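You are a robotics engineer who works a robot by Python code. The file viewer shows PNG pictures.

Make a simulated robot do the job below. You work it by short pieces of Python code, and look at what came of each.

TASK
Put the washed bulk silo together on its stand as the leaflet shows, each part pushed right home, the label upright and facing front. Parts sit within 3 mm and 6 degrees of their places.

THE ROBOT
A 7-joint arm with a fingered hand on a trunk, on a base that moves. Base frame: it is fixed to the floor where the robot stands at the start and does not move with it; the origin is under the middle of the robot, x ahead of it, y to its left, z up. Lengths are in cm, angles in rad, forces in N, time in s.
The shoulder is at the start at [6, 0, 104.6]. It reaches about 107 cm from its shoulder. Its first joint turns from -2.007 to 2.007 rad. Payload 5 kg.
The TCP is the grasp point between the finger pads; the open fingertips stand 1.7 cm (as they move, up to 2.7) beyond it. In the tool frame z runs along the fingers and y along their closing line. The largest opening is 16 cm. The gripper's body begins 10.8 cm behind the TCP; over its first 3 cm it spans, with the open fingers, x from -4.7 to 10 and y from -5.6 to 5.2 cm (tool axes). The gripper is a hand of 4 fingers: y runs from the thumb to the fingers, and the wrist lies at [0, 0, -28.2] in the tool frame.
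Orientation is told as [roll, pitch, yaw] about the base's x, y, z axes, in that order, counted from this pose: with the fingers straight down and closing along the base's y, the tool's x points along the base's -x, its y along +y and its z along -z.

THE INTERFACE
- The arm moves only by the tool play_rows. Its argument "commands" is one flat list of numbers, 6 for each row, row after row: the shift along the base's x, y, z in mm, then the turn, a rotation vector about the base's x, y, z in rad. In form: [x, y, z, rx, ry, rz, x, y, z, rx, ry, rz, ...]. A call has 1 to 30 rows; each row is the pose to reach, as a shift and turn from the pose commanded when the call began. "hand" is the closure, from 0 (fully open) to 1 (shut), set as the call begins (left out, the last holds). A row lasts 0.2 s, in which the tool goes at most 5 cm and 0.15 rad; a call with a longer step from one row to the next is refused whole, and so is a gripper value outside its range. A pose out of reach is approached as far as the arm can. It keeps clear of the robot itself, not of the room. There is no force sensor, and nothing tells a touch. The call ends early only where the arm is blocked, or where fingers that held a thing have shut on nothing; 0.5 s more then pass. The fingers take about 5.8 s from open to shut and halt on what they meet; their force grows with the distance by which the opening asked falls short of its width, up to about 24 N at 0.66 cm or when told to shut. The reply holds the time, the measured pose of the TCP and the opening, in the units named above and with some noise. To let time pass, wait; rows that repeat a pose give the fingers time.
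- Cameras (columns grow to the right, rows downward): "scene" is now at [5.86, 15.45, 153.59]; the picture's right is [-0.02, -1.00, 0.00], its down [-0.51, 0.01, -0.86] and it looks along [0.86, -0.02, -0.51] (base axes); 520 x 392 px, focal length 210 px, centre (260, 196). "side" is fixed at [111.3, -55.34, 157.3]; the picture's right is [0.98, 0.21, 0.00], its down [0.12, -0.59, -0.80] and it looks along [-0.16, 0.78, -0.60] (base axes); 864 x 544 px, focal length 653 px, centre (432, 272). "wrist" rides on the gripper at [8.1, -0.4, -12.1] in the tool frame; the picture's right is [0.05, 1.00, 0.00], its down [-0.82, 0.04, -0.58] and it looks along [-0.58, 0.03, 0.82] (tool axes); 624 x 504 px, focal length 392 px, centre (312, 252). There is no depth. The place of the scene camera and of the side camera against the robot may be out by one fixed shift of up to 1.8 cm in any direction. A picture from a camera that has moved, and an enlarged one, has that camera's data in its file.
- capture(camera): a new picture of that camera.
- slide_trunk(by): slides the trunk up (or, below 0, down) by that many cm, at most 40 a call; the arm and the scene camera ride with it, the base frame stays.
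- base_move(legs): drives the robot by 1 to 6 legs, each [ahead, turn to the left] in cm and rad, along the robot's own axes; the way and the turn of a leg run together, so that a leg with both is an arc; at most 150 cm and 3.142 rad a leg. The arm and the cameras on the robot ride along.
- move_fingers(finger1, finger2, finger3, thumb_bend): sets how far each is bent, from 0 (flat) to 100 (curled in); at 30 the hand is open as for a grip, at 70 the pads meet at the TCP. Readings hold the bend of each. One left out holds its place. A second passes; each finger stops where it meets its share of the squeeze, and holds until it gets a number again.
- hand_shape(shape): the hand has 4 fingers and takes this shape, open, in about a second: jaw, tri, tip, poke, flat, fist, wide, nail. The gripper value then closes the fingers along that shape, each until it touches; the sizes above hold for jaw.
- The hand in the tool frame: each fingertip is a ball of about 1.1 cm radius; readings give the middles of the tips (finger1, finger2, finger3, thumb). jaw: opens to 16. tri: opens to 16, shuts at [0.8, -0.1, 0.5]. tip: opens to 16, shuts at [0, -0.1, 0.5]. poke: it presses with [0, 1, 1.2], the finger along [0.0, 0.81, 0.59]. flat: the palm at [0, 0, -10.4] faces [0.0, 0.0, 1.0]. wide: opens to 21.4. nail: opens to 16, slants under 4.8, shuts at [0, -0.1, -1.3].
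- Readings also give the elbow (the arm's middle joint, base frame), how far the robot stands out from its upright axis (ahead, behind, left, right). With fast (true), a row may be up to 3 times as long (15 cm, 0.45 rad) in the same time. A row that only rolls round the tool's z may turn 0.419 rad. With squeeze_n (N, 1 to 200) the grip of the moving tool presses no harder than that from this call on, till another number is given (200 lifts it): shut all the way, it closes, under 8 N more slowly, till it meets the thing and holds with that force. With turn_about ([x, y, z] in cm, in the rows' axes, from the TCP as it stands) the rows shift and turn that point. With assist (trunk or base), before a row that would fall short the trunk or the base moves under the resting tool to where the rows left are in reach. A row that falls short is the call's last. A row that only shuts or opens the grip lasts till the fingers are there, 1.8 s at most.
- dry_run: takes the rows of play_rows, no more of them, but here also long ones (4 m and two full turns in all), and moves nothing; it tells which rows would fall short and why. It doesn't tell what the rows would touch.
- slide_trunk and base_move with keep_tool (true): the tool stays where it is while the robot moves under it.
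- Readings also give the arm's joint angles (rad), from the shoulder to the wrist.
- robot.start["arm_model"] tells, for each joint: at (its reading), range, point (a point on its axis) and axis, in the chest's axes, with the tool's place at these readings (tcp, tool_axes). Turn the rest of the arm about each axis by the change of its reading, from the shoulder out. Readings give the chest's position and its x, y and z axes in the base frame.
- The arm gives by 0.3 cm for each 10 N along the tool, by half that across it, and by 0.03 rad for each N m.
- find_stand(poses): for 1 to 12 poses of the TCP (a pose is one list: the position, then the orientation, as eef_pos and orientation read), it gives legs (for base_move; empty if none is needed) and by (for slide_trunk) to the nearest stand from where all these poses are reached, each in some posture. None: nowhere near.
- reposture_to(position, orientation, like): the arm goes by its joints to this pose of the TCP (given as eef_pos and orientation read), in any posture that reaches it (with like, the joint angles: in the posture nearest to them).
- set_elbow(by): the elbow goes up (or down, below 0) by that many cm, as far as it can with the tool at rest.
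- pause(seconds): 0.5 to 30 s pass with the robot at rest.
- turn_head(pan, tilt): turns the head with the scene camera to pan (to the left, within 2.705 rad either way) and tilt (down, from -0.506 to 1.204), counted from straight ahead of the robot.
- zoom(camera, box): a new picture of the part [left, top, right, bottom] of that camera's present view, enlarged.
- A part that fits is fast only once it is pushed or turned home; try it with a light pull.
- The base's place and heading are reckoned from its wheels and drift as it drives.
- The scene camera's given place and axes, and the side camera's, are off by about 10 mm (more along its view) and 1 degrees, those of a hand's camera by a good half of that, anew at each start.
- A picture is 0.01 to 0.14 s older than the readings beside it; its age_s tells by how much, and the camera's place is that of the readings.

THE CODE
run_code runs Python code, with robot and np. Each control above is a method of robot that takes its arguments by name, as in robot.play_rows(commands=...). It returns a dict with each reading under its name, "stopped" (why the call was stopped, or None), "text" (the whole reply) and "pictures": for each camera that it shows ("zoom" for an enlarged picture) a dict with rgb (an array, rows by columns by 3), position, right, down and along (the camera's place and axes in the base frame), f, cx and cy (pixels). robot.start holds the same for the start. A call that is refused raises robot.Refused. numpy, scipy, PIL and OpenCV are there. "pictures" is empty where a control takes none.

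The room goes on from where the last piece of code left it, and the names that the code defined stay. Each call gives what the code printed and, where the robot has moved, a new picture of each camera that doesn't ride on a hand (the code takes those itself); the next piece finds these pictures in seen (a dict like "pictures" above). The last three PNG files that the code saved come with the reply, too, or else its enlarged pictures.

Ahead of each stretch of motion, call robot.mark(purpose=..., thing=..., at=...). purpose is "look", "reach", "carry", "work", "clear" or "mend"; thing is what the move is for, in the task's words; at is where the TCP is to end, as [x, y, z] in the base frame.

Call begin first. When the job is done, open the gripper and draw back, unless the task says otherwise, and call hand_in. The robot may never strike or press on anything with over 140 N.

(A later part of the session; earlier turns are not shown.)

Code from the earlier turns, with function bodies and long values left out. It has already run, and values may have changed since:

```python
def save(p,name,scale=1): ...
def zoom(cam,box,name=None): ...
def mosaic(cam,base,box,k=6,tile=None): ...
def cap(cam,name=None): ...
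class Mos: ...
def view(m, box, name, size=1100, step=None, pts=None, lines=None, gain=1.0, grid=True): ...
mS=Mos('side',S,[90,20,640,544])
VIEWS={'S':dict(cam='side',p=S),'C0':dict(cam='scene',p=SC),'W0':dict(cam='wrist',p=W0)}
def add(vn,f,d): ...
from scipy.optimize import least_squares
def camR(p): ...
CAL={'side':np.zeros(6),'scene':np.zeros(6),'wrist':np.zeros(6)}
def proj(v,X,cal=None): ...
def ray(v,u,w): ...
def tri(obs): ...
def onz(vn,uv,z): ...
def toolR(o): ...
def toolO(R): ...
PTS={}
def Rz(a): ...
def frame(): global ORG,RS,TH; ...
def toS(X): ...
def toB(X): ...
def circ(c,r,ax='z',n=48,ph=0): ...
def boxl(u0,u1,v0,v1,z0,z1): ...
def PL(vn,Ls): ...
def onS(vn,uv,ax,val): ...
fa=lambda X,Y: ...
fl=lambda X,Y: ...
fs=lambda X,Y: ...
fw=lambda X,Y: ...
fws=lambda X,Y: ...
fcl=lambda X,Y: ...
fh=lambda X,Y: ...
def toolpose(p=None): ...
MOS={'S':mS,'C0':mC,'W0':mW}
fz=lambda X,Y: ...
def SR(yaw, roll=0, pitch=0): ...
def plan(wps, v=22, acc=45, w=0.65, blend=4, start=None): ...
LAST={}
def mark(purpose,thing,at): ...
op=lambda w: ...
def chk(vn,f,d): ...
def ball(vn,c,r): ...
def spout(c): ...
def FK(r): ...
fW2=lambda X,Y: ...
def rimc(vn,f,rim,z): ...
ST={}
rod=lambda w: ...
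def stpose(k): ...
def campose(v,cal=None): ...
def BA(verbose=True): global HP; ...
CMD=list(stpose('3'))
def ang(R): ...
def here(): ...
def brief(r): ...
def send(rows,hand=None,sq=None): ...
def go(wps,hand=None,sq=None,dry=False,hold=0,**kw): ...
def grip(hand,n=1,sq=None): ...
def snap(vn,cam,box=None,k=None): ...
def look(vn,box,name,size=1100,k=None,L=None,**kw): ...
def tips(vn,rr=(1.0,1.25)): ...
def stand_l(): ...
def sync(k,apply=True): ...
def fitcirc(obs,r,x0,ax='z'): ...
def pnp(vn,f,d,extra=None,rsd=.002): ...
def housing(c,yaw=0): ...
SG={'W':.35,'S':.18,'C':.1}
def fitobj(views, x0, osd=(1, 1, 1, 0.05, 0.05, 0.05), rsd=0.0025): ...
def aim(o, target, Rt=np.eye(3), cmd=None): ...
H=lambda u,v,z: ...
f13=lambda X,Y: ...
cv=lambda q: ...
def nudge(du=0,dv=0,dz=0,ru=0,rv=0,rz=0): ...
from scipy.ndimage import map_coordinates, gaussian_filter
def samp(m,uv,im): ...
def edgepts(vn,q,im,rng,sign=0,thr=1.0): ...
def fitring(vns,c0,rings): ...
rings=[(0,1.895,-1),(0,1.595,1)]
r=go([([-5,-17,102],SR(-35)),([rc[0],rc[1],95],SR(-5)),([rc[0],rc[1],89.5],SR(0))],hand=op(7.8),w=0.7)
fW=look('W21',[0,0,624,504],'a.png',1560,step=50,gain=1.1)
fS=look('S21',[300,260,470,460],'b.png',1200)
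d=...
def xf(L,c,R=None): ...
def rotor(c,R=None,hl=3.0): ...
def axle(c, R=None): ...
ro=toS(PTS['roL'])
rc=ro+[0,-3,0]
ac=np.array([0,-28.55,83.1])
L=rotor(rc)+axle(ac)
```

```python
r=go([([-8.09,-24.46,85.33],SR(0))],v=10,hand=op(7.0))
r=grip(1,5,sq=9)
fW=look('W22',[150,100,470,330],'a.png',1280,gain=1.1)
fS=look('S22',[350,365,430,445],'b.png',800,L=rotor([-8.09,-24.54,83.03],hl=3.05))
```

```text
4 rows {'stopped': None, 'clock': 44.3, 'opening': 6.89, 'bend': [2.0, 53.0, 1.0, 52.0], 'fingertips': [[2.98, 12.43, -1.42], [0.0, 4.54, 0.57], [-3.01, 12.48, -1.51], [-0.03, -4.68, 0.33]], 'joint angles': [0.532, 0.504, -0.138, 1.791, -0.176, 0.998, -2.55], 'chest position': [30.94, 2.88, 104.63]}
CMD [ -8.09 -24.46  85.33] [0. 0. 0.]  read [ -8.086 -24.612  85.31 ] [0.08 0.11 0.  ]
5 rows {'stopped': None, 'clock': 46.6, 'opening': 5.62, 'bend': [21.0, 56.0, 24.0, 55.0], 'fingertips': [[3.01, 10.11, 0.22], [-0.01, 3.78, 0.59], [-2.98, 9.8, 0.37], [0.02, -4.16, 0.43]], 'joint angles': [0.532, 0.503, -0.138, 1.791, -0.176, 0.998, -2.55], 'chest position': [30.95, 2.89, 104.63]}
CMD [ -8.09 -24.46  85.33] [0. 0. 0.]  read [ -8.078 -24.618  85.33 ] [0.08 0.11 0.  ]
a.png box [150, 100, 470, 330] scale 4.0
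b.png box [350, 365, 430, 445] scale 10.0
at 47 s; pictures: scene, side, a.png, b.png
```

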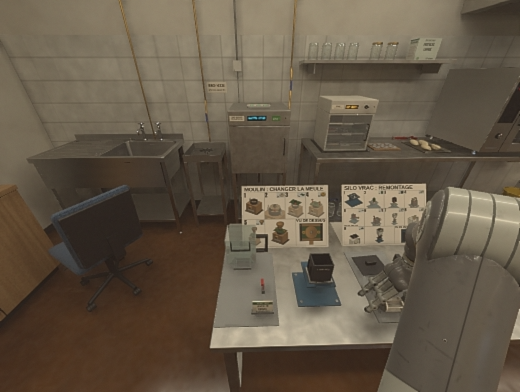

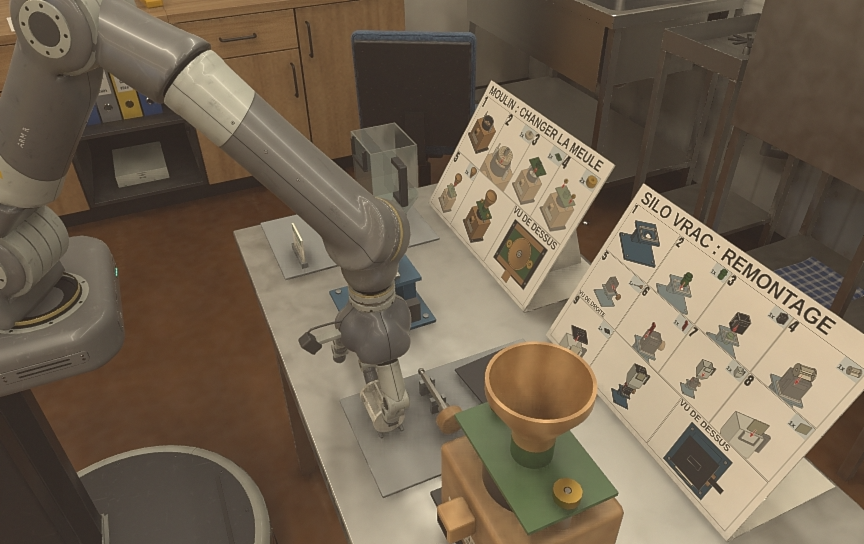

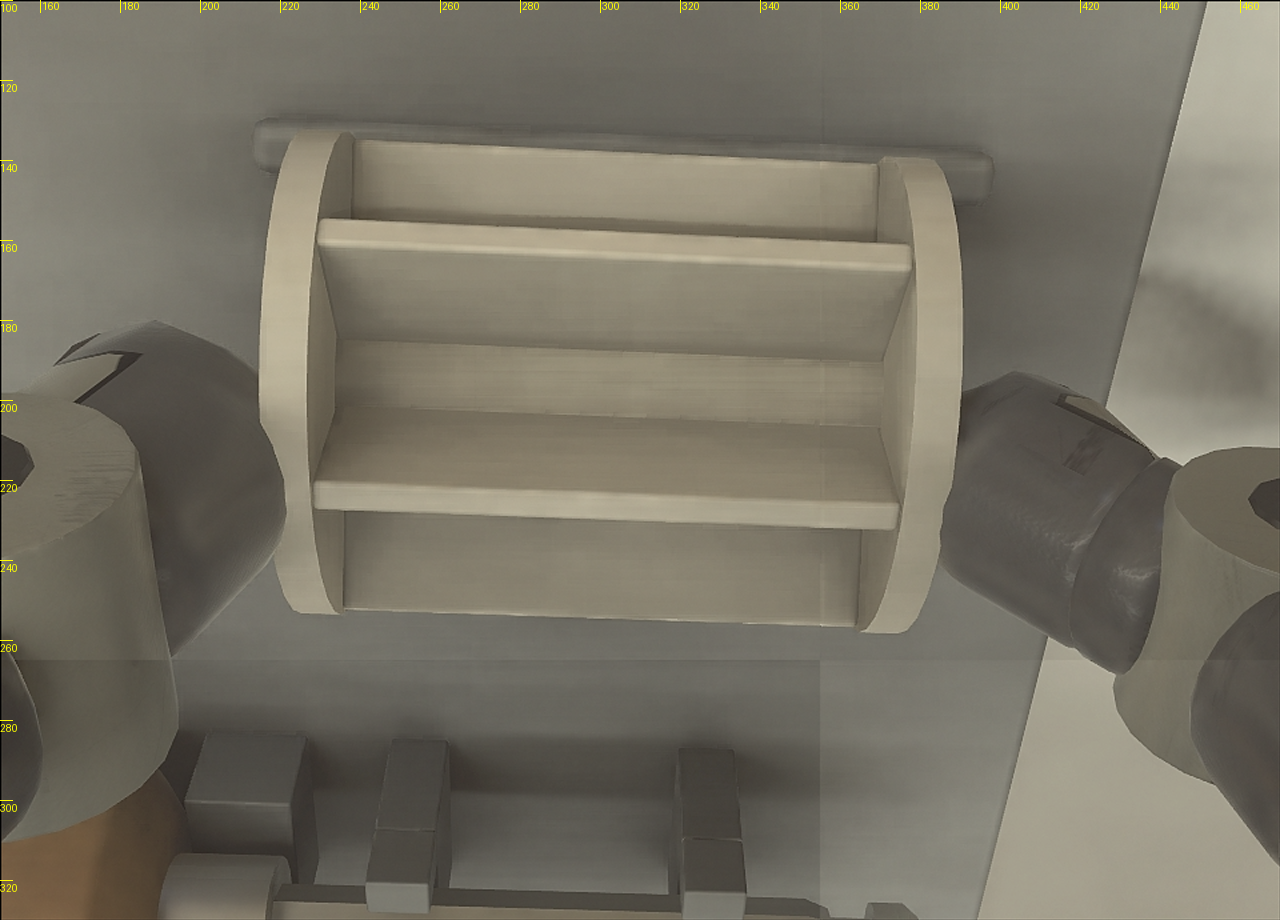

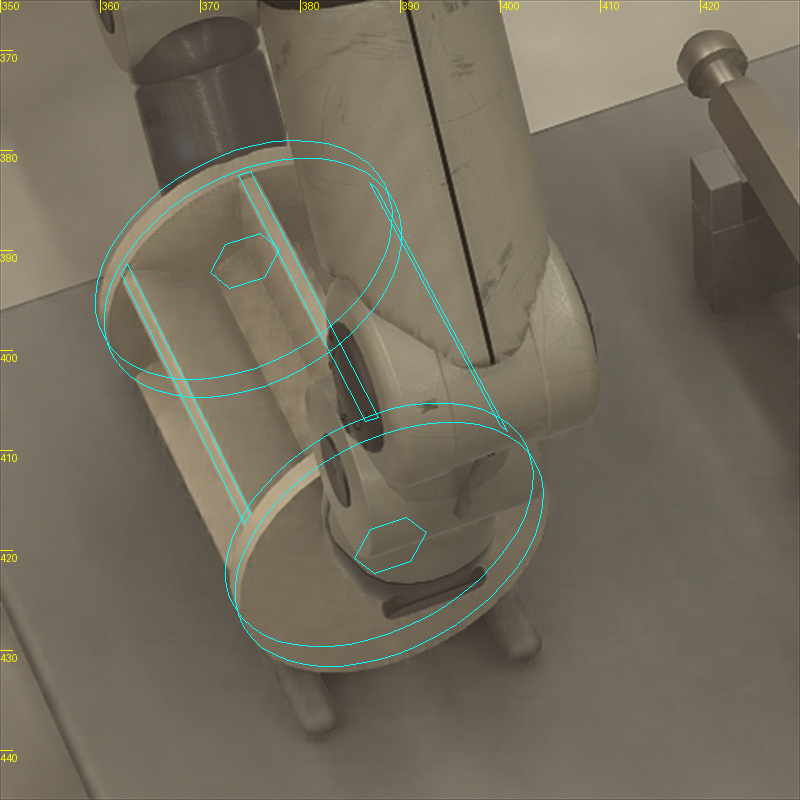

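```python
mark('carry','rotor',[0,0.15,99.3])
r=go([([-8.09,-24.46,101.5],None),([0,0.15,106],None),([0,0.15,102.3],None)],blend=5)
HS=lambda u,v:(2.89*u,3.59*v,97.33)
L=rotor([0,0,100],hl=3.05)+housing([0,0,88.74])[1:2]
fW=look('W23',[130,30,480,330],'a.png',1400,gain=1.3)
fS=look('S23',[335,170,415,280],'b.png',1100,L=L,gain=1.2)
fC=look('C23',[295,230,345,290],'c.png',1080,gain=1.3)
```

```text
13 rows {'stopped': None, 'clock': 49.7, 'opening': 5.62, 'bend': [26.0, 56.0, 27.0, 55.0], 'fingertips': [[2.95, 9.69, 0.36], [-0.01, 3.78, 0.59], [-3.01, 9.45, 0.44], [0.02, -4.16, 0.43]], 'joint angles': [0.175, 0.265, 0.024, 1.667, -0.412, 1.436, -2.133], 'chest position': [30.95, 2.89, 104.63]}
CMD [ -0.     0.15 102.3 ] [0. 0. 0.]  read [  0.031  -0.051 102.37 ] [0.13 0.29 0.06]
a.png box [130, 30, 480, 330] scale 4.0
b.png box [335, 170, 415, 280] scale 10.0
c.png box [295, 230, 345, 290] scale 18.0
at 50 s; pictures: scene, side, a.png, b.png, c.png
```

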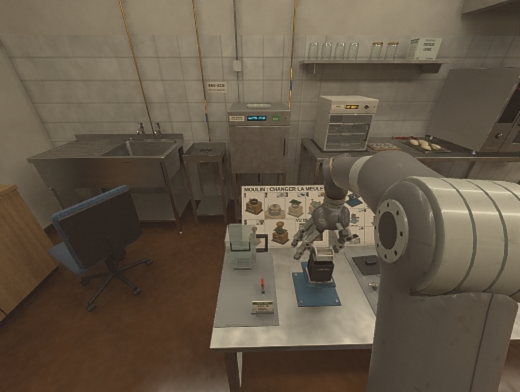

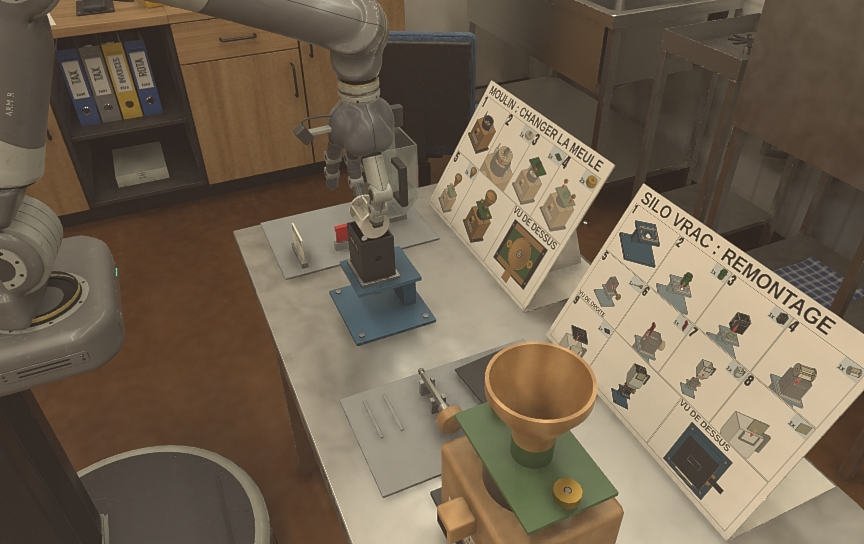

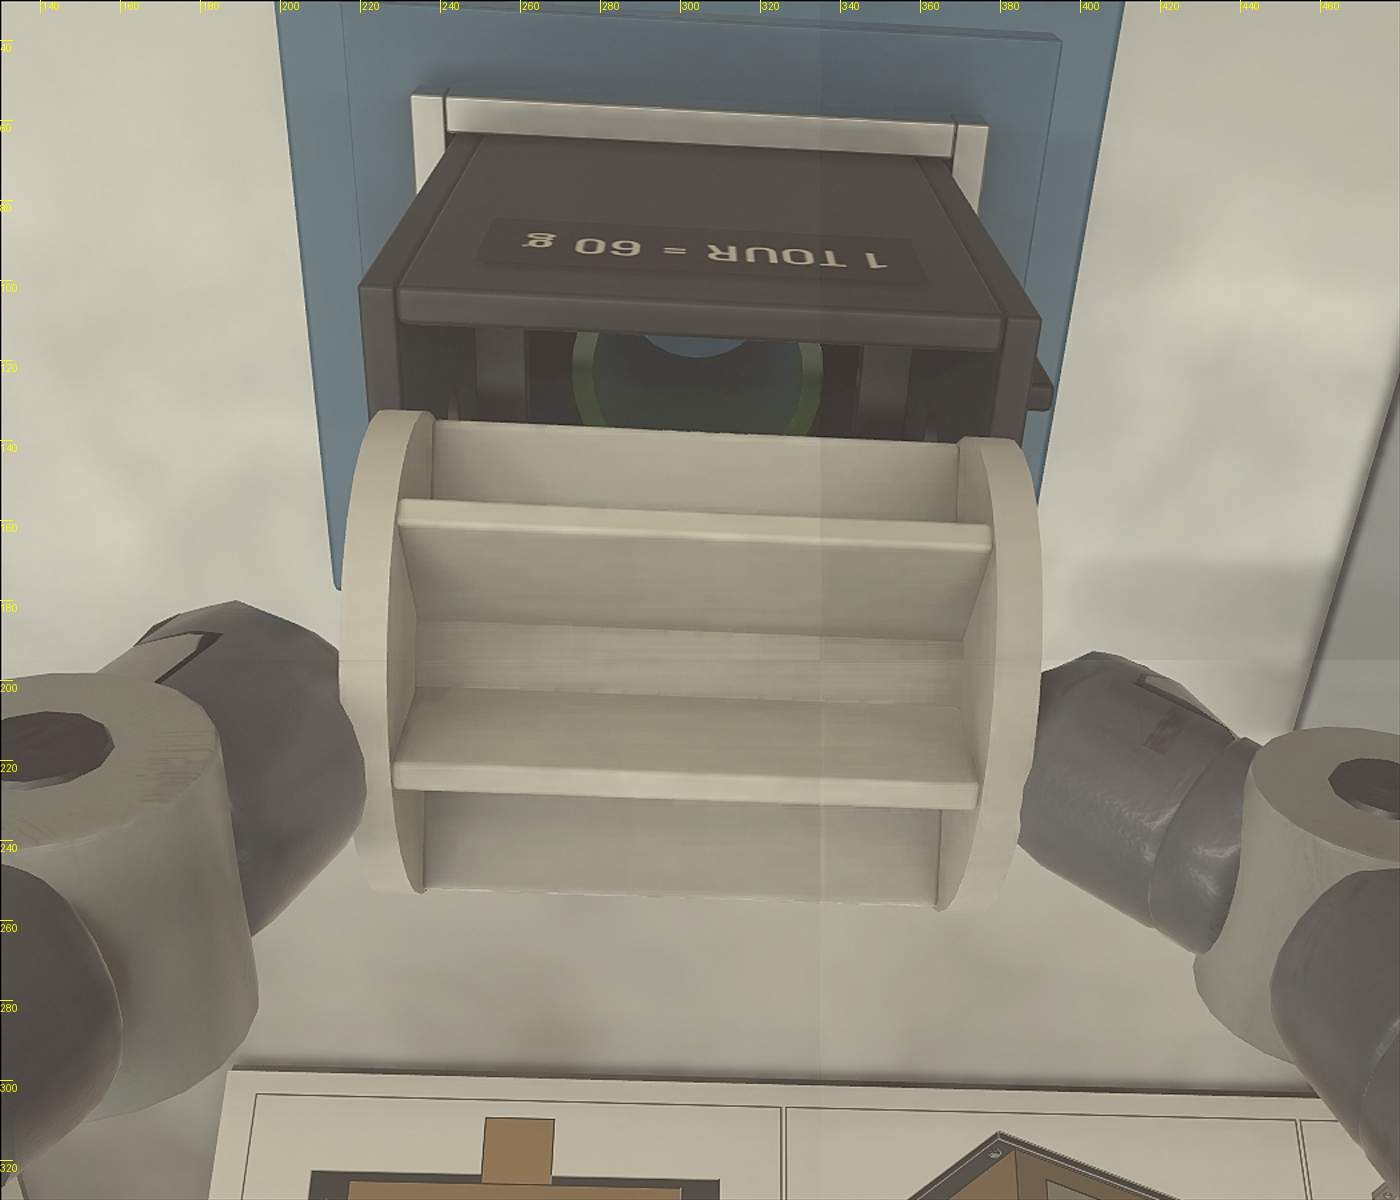

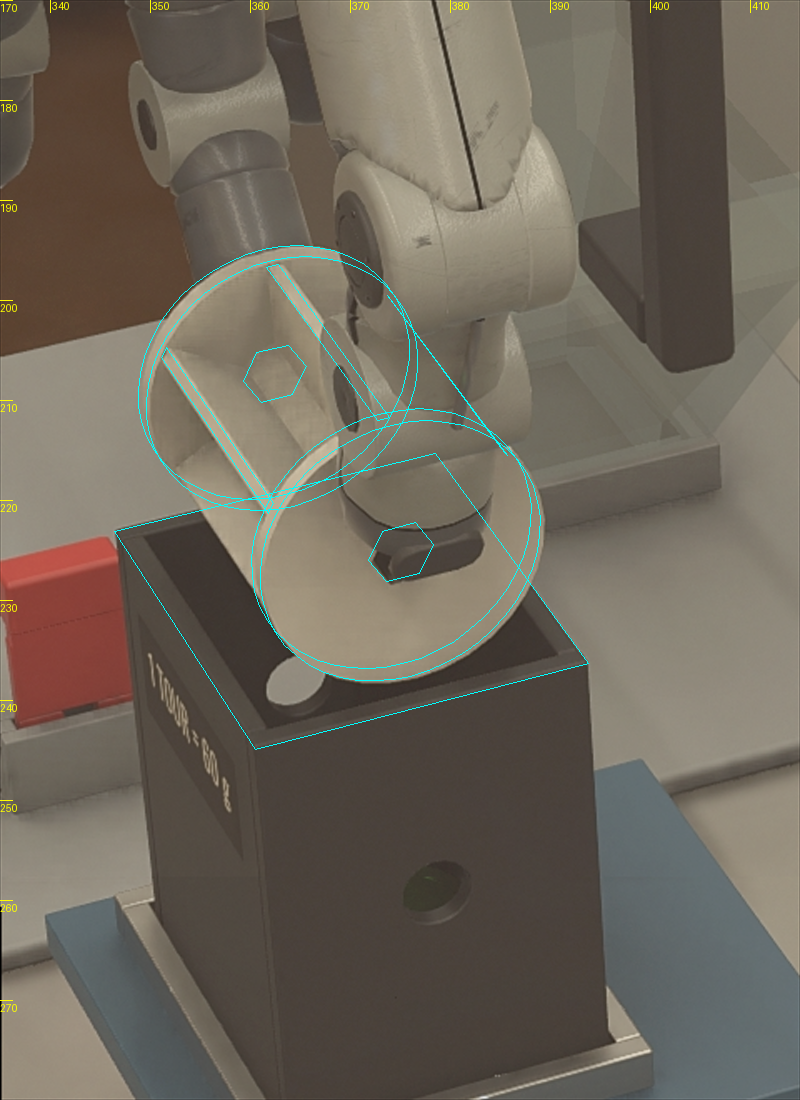

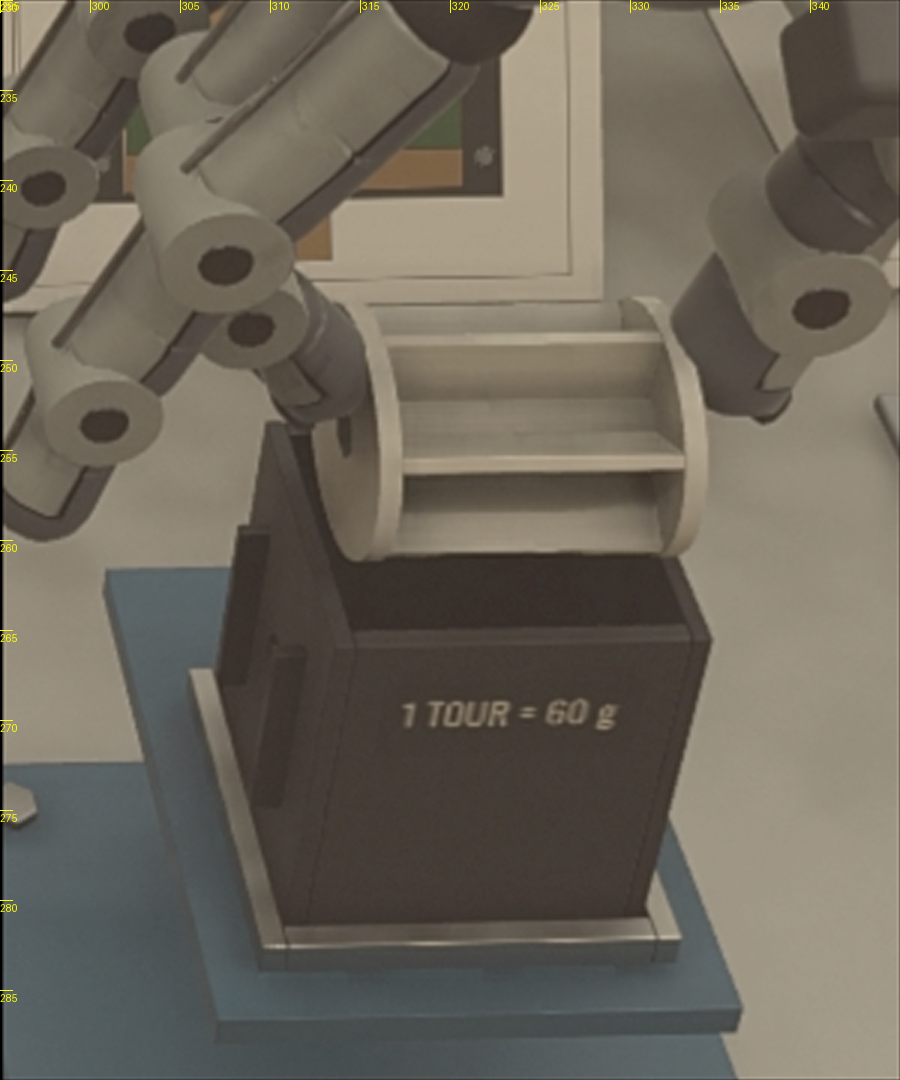

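```python
VN=lambda a,v,r=2.3:(r*np.sin(np.radians(a)),2.65*v,r*np.cos(np.radians(a)))
o=fitobj([('W23',fW,{'fFR':(411,95),'fFL':(989,126),'tFL':(1062,41),HS(-1,-1):(358,285),HS(-1,1):(1042,319)},{VN(-60,-1):(398,512),VN(-60,1):(991,538),VN(0,-1):(393,774),VN(0,1):(978,796)}),
 ('S23',fS,{},{VN(0,1):(274,267),VN(-60,1):(166,354)}),
 ('C23',fC,{'tFL':(217,1019),'tFR':(743,1010),'tBL':(104,571),'fFL':(261,947),'fFR':(681,938),'fBL':(190,669),HS(-1,1):(335,649),HS(-1,-1):(712,639),HS(1,1):(267,422)},{VN(-60,-1):(685,461),VN(-60,1):(403,468),VN(0,-1):(662,337),VN(0,1):(386,343)})],[0,0,100],osd=(1,1,1,.01,.05,.01))
```

```text
W23 [[-0.1, -0.2], [-0.1, 0.3], [0.1, -0.0], [0.6, -0.0], [-0.1, -0.1], [-0.3, 0.2], [0.2, 0.2], [-0.2, -0.1], [0.2, -0.2]]
S23 [[-0.0, 0.0], [-0.0, 0.1]]
C23 [[0.1, 0.1], [0.0, -0.1], [0.1, -0.2], [0.1, -0.1], [-0.0, 0.0], [-0.1, 0.0], [-0.0, -0.0], [0.0, 0.1], [-0.1, 0.0], [0.0, 0.0], [-0.0, -0.1], [0.0, 0.1], [-0.1, -0.0]]
object [ 0.025 -0.045 99.99 ] rot U,V,z deg [ 0.18 -0.51  0.04] sd [0.029 0.018 0.028] [0.4  0.89 0.24]
true [ -0.018   0.049 102.399] [0.04 0.37 0.08] cmd then [ -0.     0.15 102.3 ] [0. 0. 0.]
at 50 s; pictures: none, as the robot has not moved
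```

```python
r=go([([-0.02,0.16,99.2],None)],v=4)
fW=look('W24',[130,60,480,330],'a.png',1400,gain=1.3)
fS=look('S24',[335,180,415,280],'b.png',1000,gain=1.2)
fC=look('C24',[298,240,343,280],'c.png',1080,gain=1.3)
```

```text
5 rows {'stopped': None, 'clock': 51.1, 'opening': 5.62, 'bend': [26.0, 56.0, 27.0, 55.0], 'fingertips': [[2.95, 9.69, 0.36], [-0.01, 3.78, 0.59], [-3.01, 9.45, 0.44], [0.02, -4.16, 0.43]], 'joint angles': [0.175, 0.29, 0.028, 1.717, -0.38, 1.344, -2.098], 'chest position': [30.95, 2.9, 104.63]}
CMD [-0.02  0.16 99.2 ] [0. 0. 0.]  read [-0.045  0.152 99.31 ] [0.13 0.29 0.06]
a.png box [130, 60, 480, 330] scale 4.0
b.png box [335, 180, 415, 280] scale 10.0
c.png box [298, 240, 343, 280] scale 24.0
at 51 s; pictures: scene, side, a.png, b.png, c.png
```

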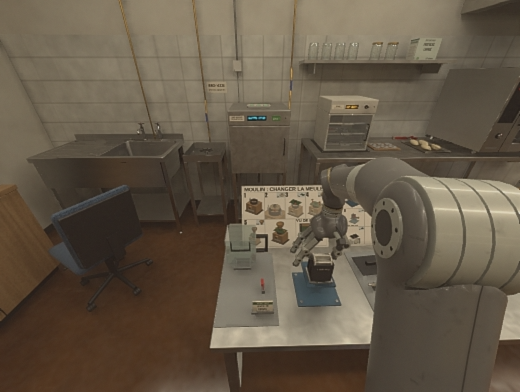

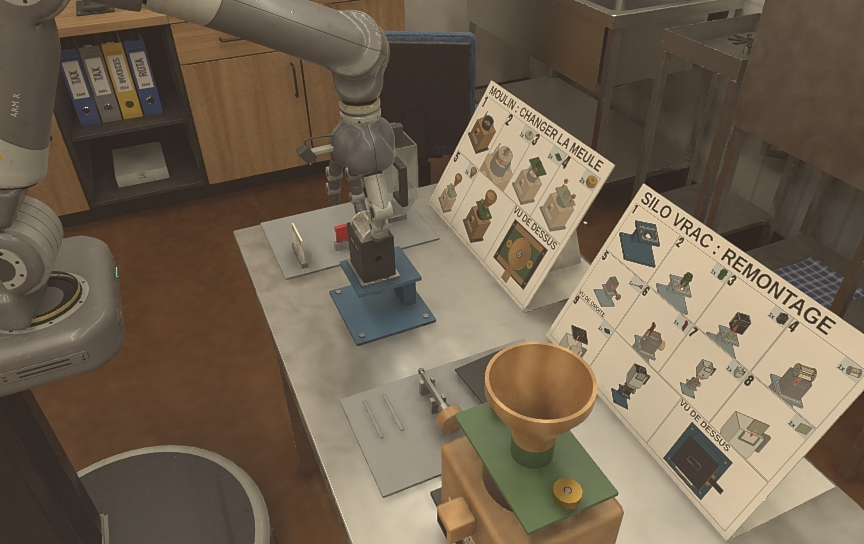

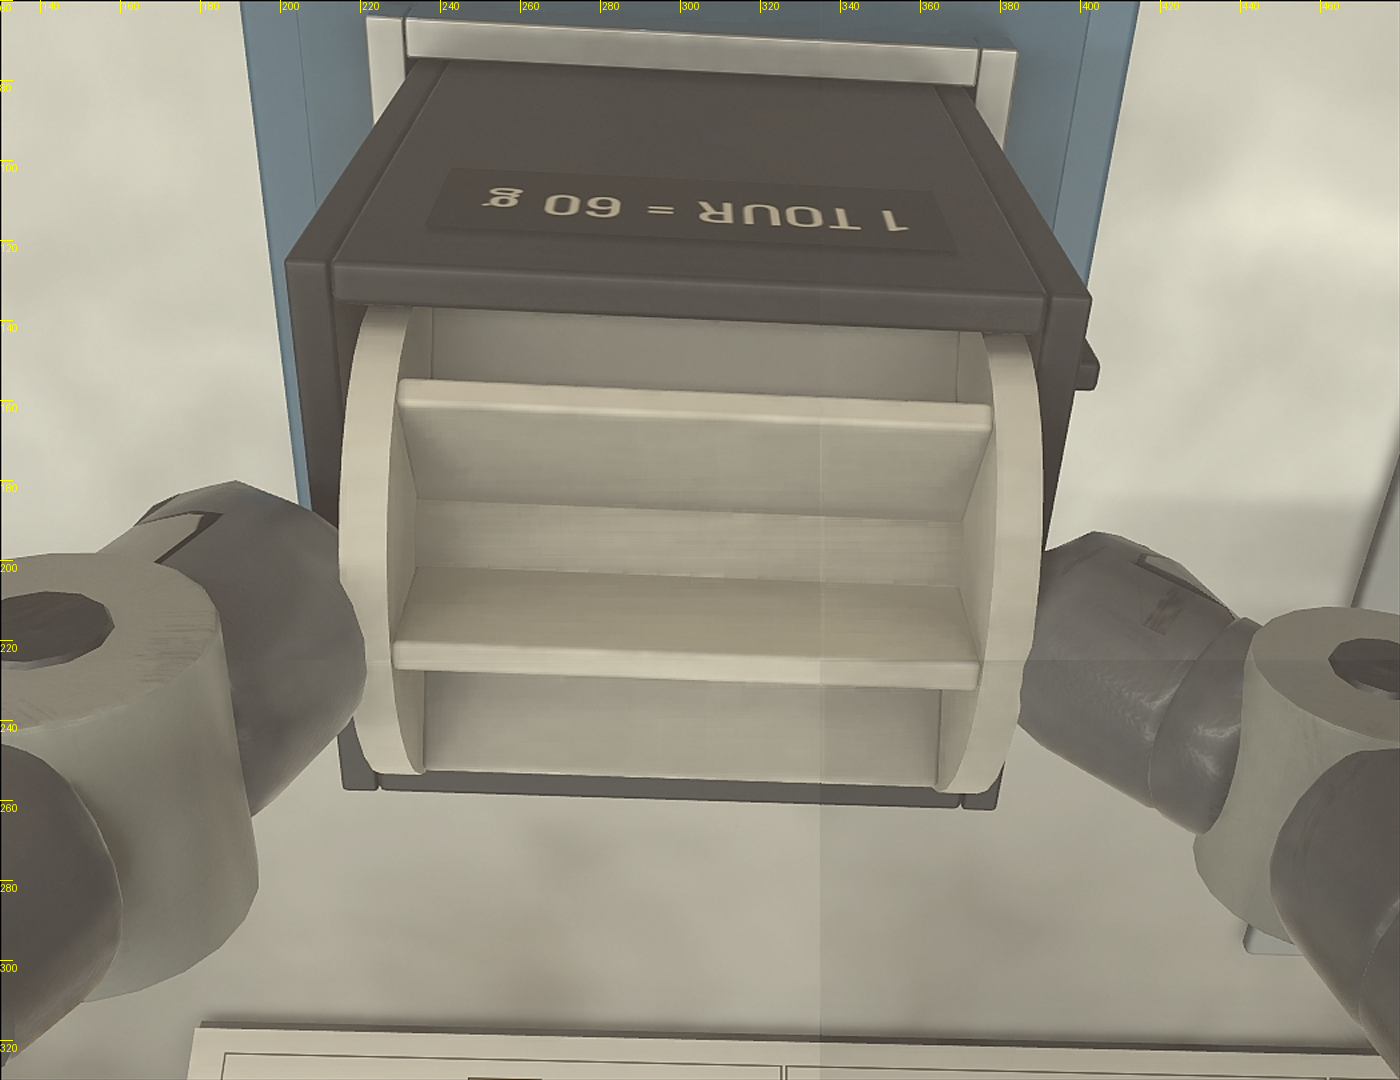

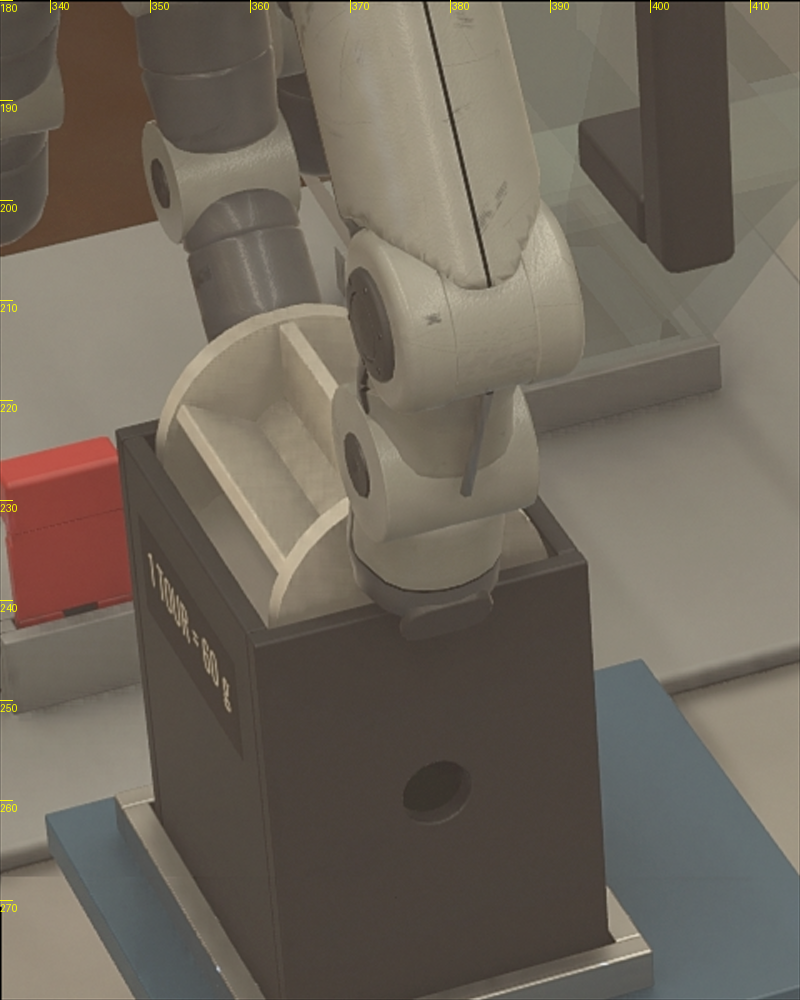

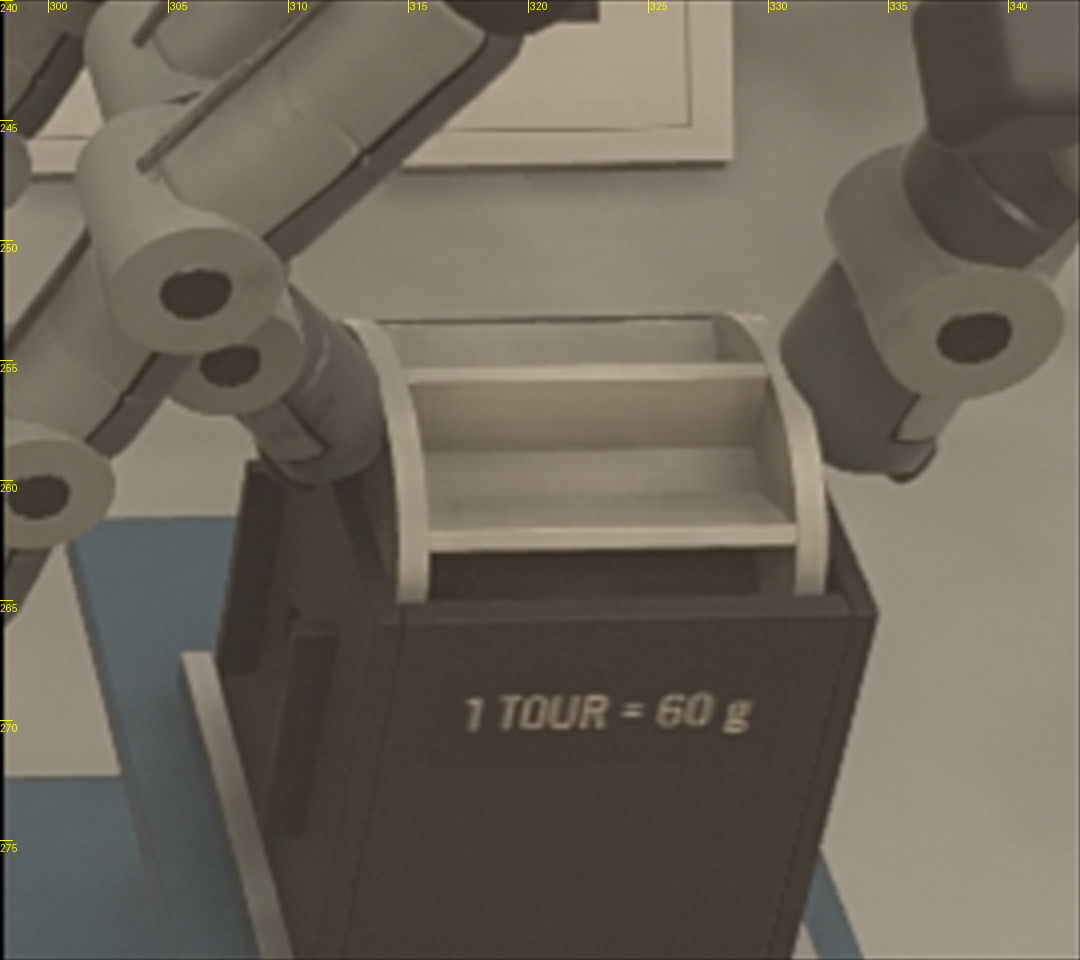

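```python
mark('clear','rotor',[0,0.15,103])
r=grip(op(7.4),3)
fW=look('W25',[180,60,430,280],'a.png',1500,k=6,gain=1.3)
fS=look('S25',[340,210,400,275],'b.png',1300,gain=1.4)
```

```text
3 rows {'stopped': None, 'clock': 52.7, 'opening': 7.36, 'bend': [3.0, 52.0, 1.0, 51.0], 'fingertips': [[3.01, 12.4, -1.42], [0.03, 4.72, 0.77], [-2.99, 12.41, -1.44], [0.03, -5.02, 0.41]], 'joint angles': [0.175, 0.288, 0.028, 1.717, -0.38, 1.344, -2.098], 'chest position': [30.94, 2.89, 104.63]}
CMD [-0.02  0.16 99.2 ] [0. 0. 0.]  read [-0.045  0.152 99.36 ] [0.13 0.29 0.06]
a.png box [180, 60, 430, 280] scale 6.0
b.png box [340, 210, 400, 275] scale 20.0
at 53 s; pictures: scene, side, a.png, b.png
```

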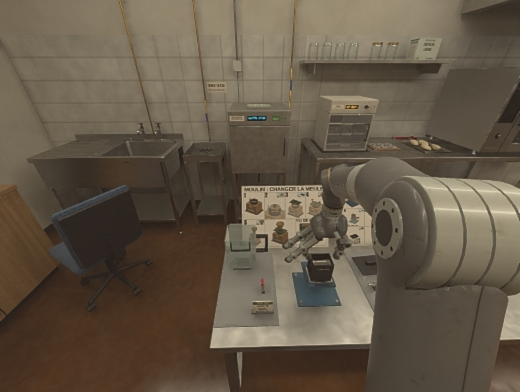

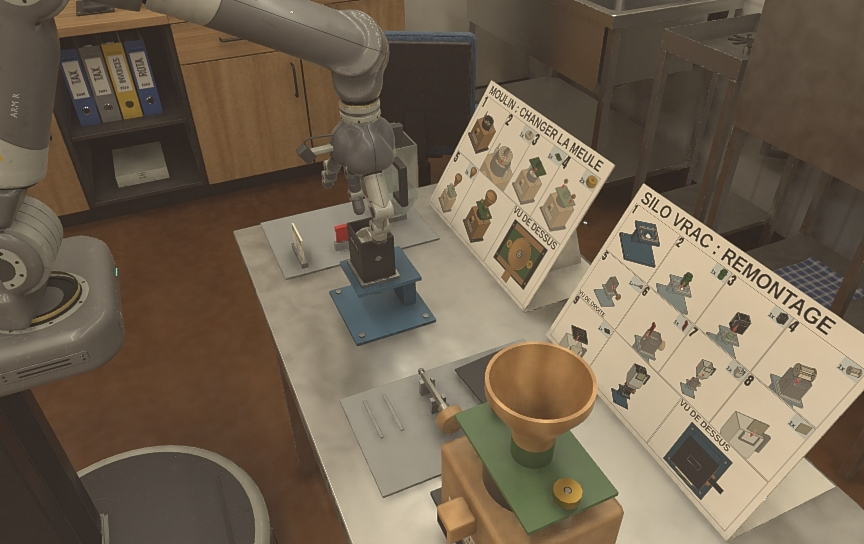

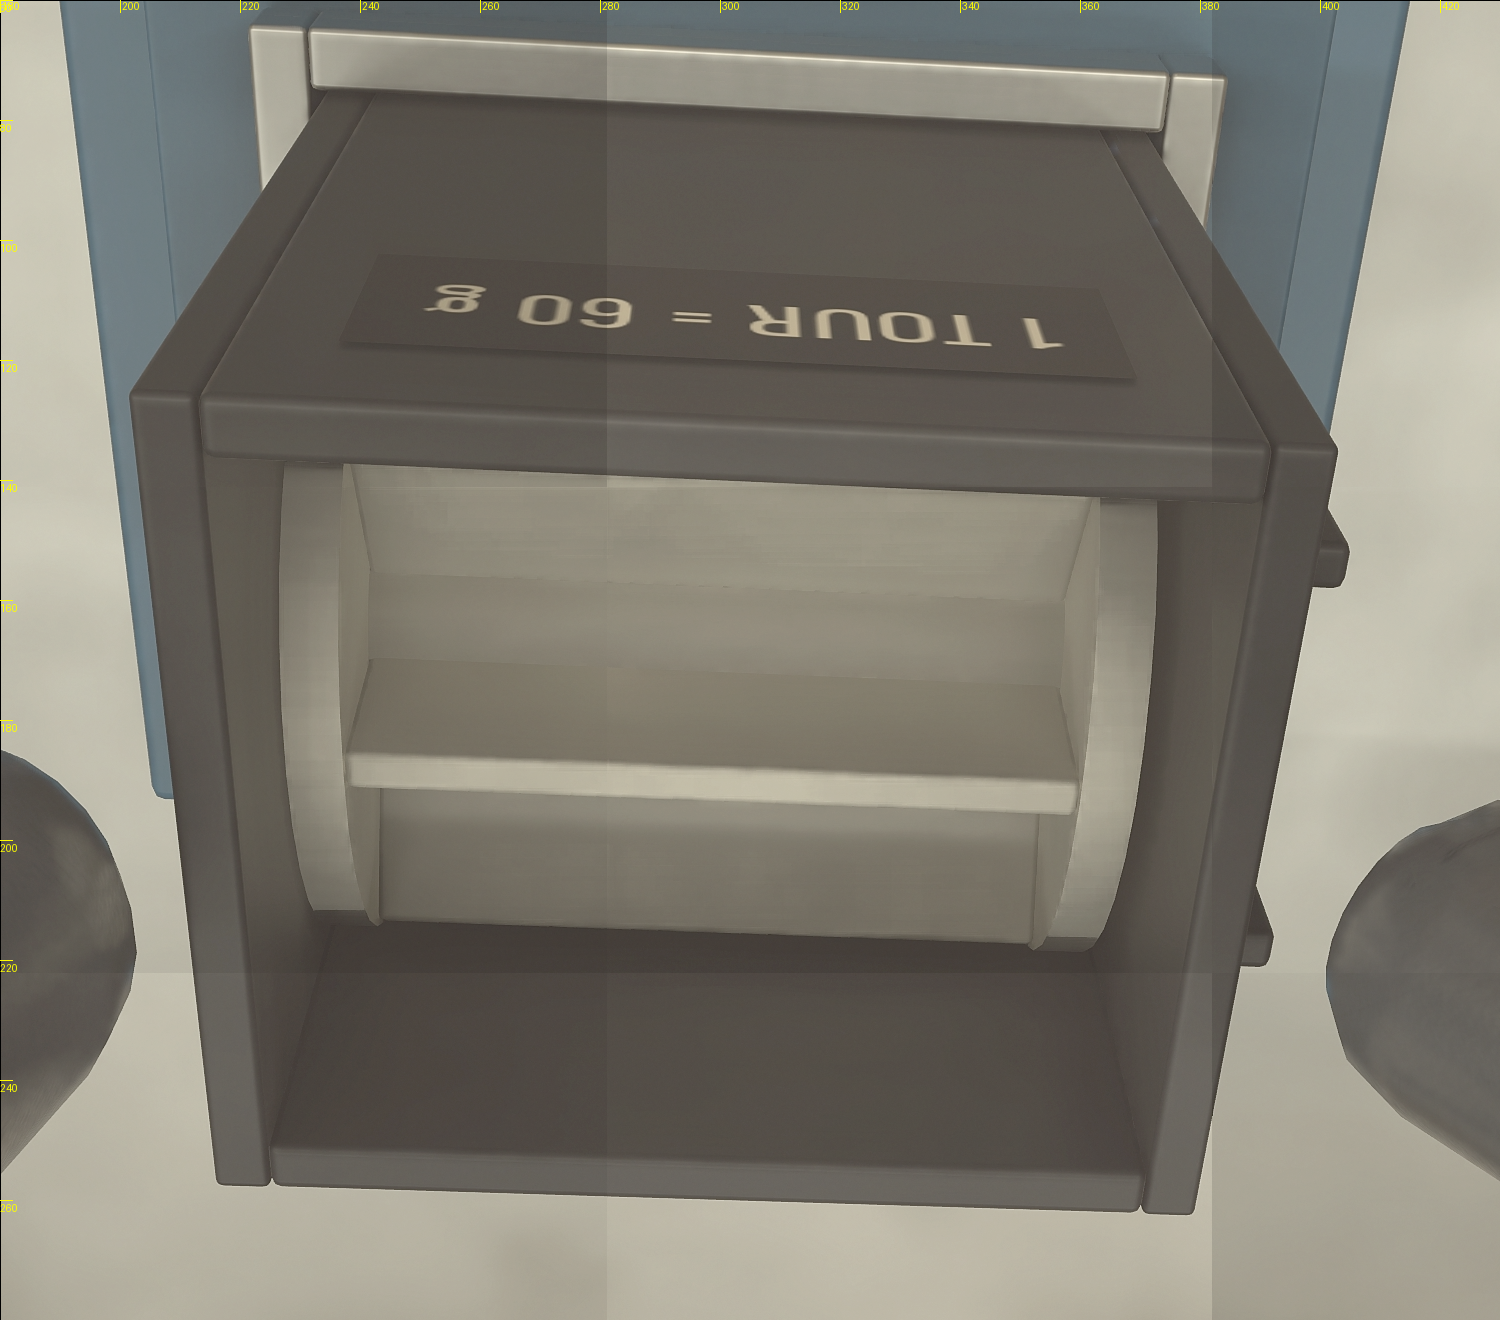

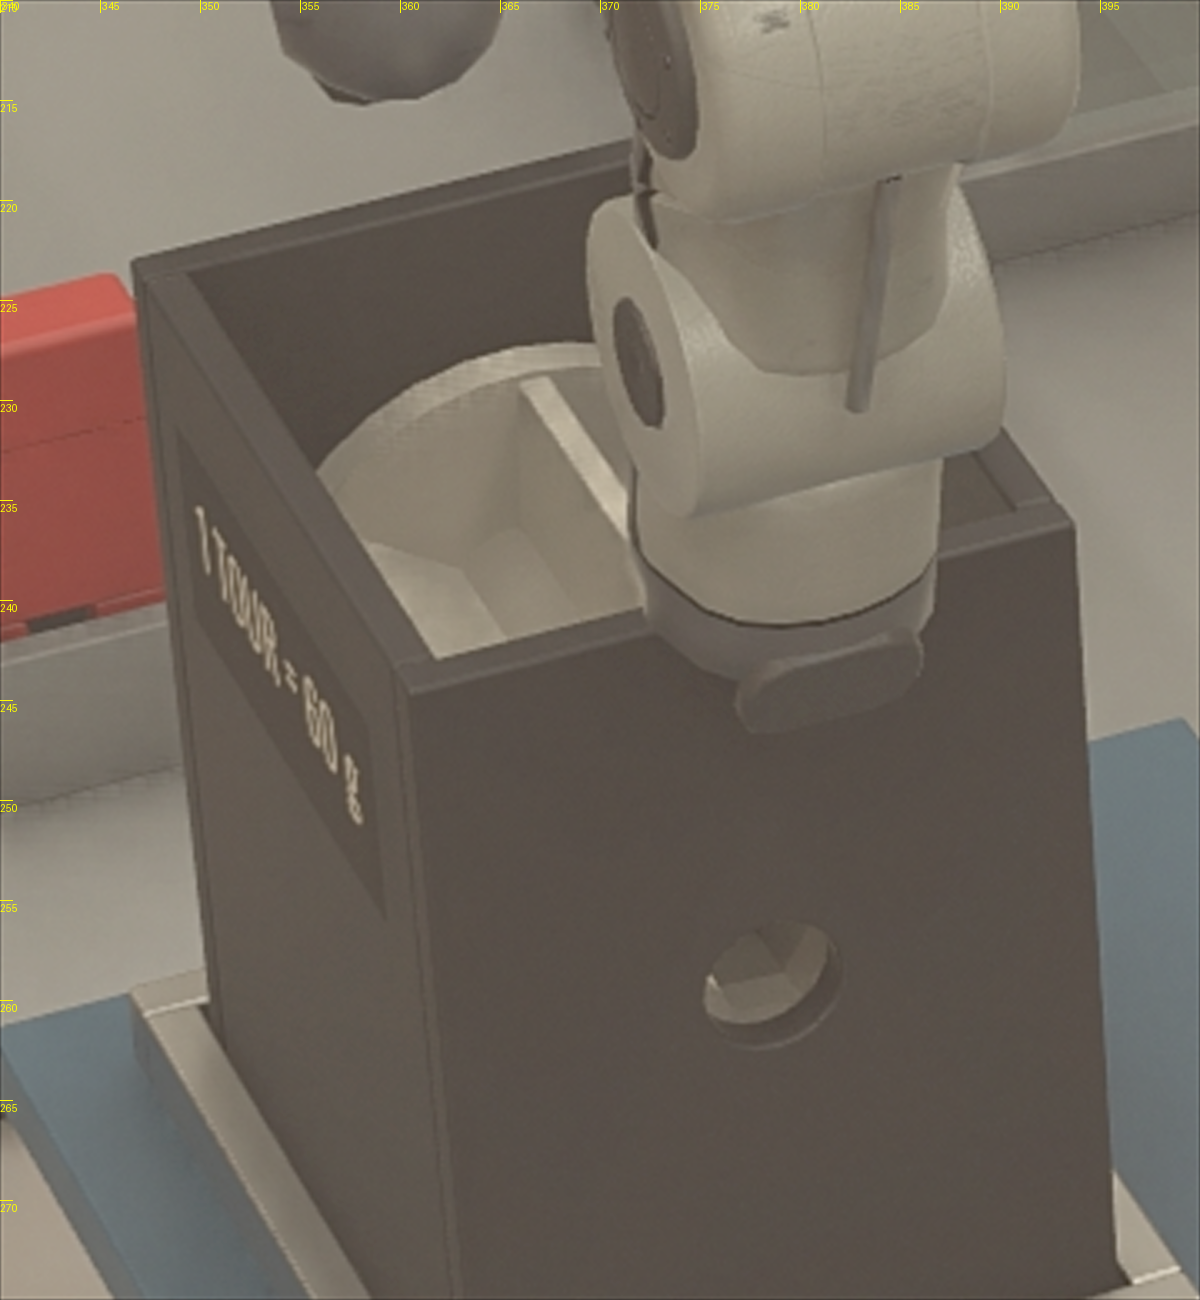

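```python
f23=lambda X,Y:(130+(X+.5)/4,30+(Y+.5)/4)
print([onS('W23',f23(*q),0,0.025-0.125-.008)-o[0] for q in[(417,686),(960,708)]])
rho=0.85
J=lambda a,s,v:tuple(np.array([np.sin(np.radians(a)),0,np.cos(np.radians(a))])*rho+s*.125*np.array([np.cos(np.radians(a)),0,-np.sin(np.radians(a))])+[0,2.65*v,0])
for rho in(0.8,0.9):
  orot=fitobj([('W25',fW,{'fFR':(249,27),'fFL':(1227,77),HS(-1,-1):(129,393),HS(-1,1):(1339,449),HS(1,-1):(216,1185),HS(1,1):(1194,1215)},{VN(0,-1):(346,768),VN(0,1):(1077,798),J(0,-1,-1):(370,658),J(0,-1,1):(1059,686),J(-60,1,-1):(372,571),J(-60,1,1):(1064,601)}),
 ('S25',fS,{},{VN(0,1):(533,380),J(0,-1,1):(516,529),J(-60,1,1):(463,568)})],[0,0,93.54],osd=(1,1,1,.003,.3,.02))
L=rotor(*orot,hl=3.05)+[circ([0,-3.6,93.54],.62,'v')]
view(MOS['W25'],[200,120,400,240],'a.png',1200,lines=PL('W25',L),gain=1.3)
view(MOS['S25'],[350,220,395,270],'b.png',1250,lines=PL('S25',L),gain=1.5)
```

```text
[array([-0.13524697, -2.63519868,  0.85966509]), array([-0.13524697,  2.65480132,  0.88966509])]
W25 [[-0.0, -0.2], [-0.0, 0.4], [0.1, -0.0], [-0.2, -0.1], [0.3, -0.1], [-0.2, -0.0], [-0.3, 0.1], [0.4, 0.1], [-0.1, -0.8], [0.3, -0.6], [-0.3, 0.6], [0.2, 0.7]]
S25 [[-0.1, 0.0], [0.1, 0.1], [0.0, 0.1]]
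object [ 0.067 -0.064 93.578] rot U,V,z deg [ 0.06  4.16 -0.06] sd [0.02  0.01  0.022] [0.17 0.65 0.21]
true [-0.028  0.162 99.263] [-0.01  0.33  0.03] cmd then [-0.02  0.16 99.2 ] [0. 0. 0.]
W25 [[-0.0, -0.2], [-0.0, 0.4], [0.1, -0.0], [-0.2, -0.1], [0.3, -0.1], [-0.2, -0.0], [-0.1, 0.0], [0.2, -0.1], [-0.2, 0.4], [0.3, 0.6], [-0.3, -0.4], [0.3, -0.3]]
S25 [[0.1, 0.3], [0.3, -0.2], [-0.2, 0.2]]
object [ 0.11  -0.064 93.524] rot U,V,z deg [ 0.05  3.59 -0.04] sd [0.021 0.01  0.024] [0.17 0.65 0.2 ]
true [-0.029  0.162 99.264] [-0.01  0.33  0.03] cmd then [-0.02  0.16 99.2 ] [0. 0. 0.]
a.png box [200, 120, 400, 240] scale 6.0
b.png box [350, 220, 395, 270] scale 25.0
at 53 s; pictures: a.png, b.png
```

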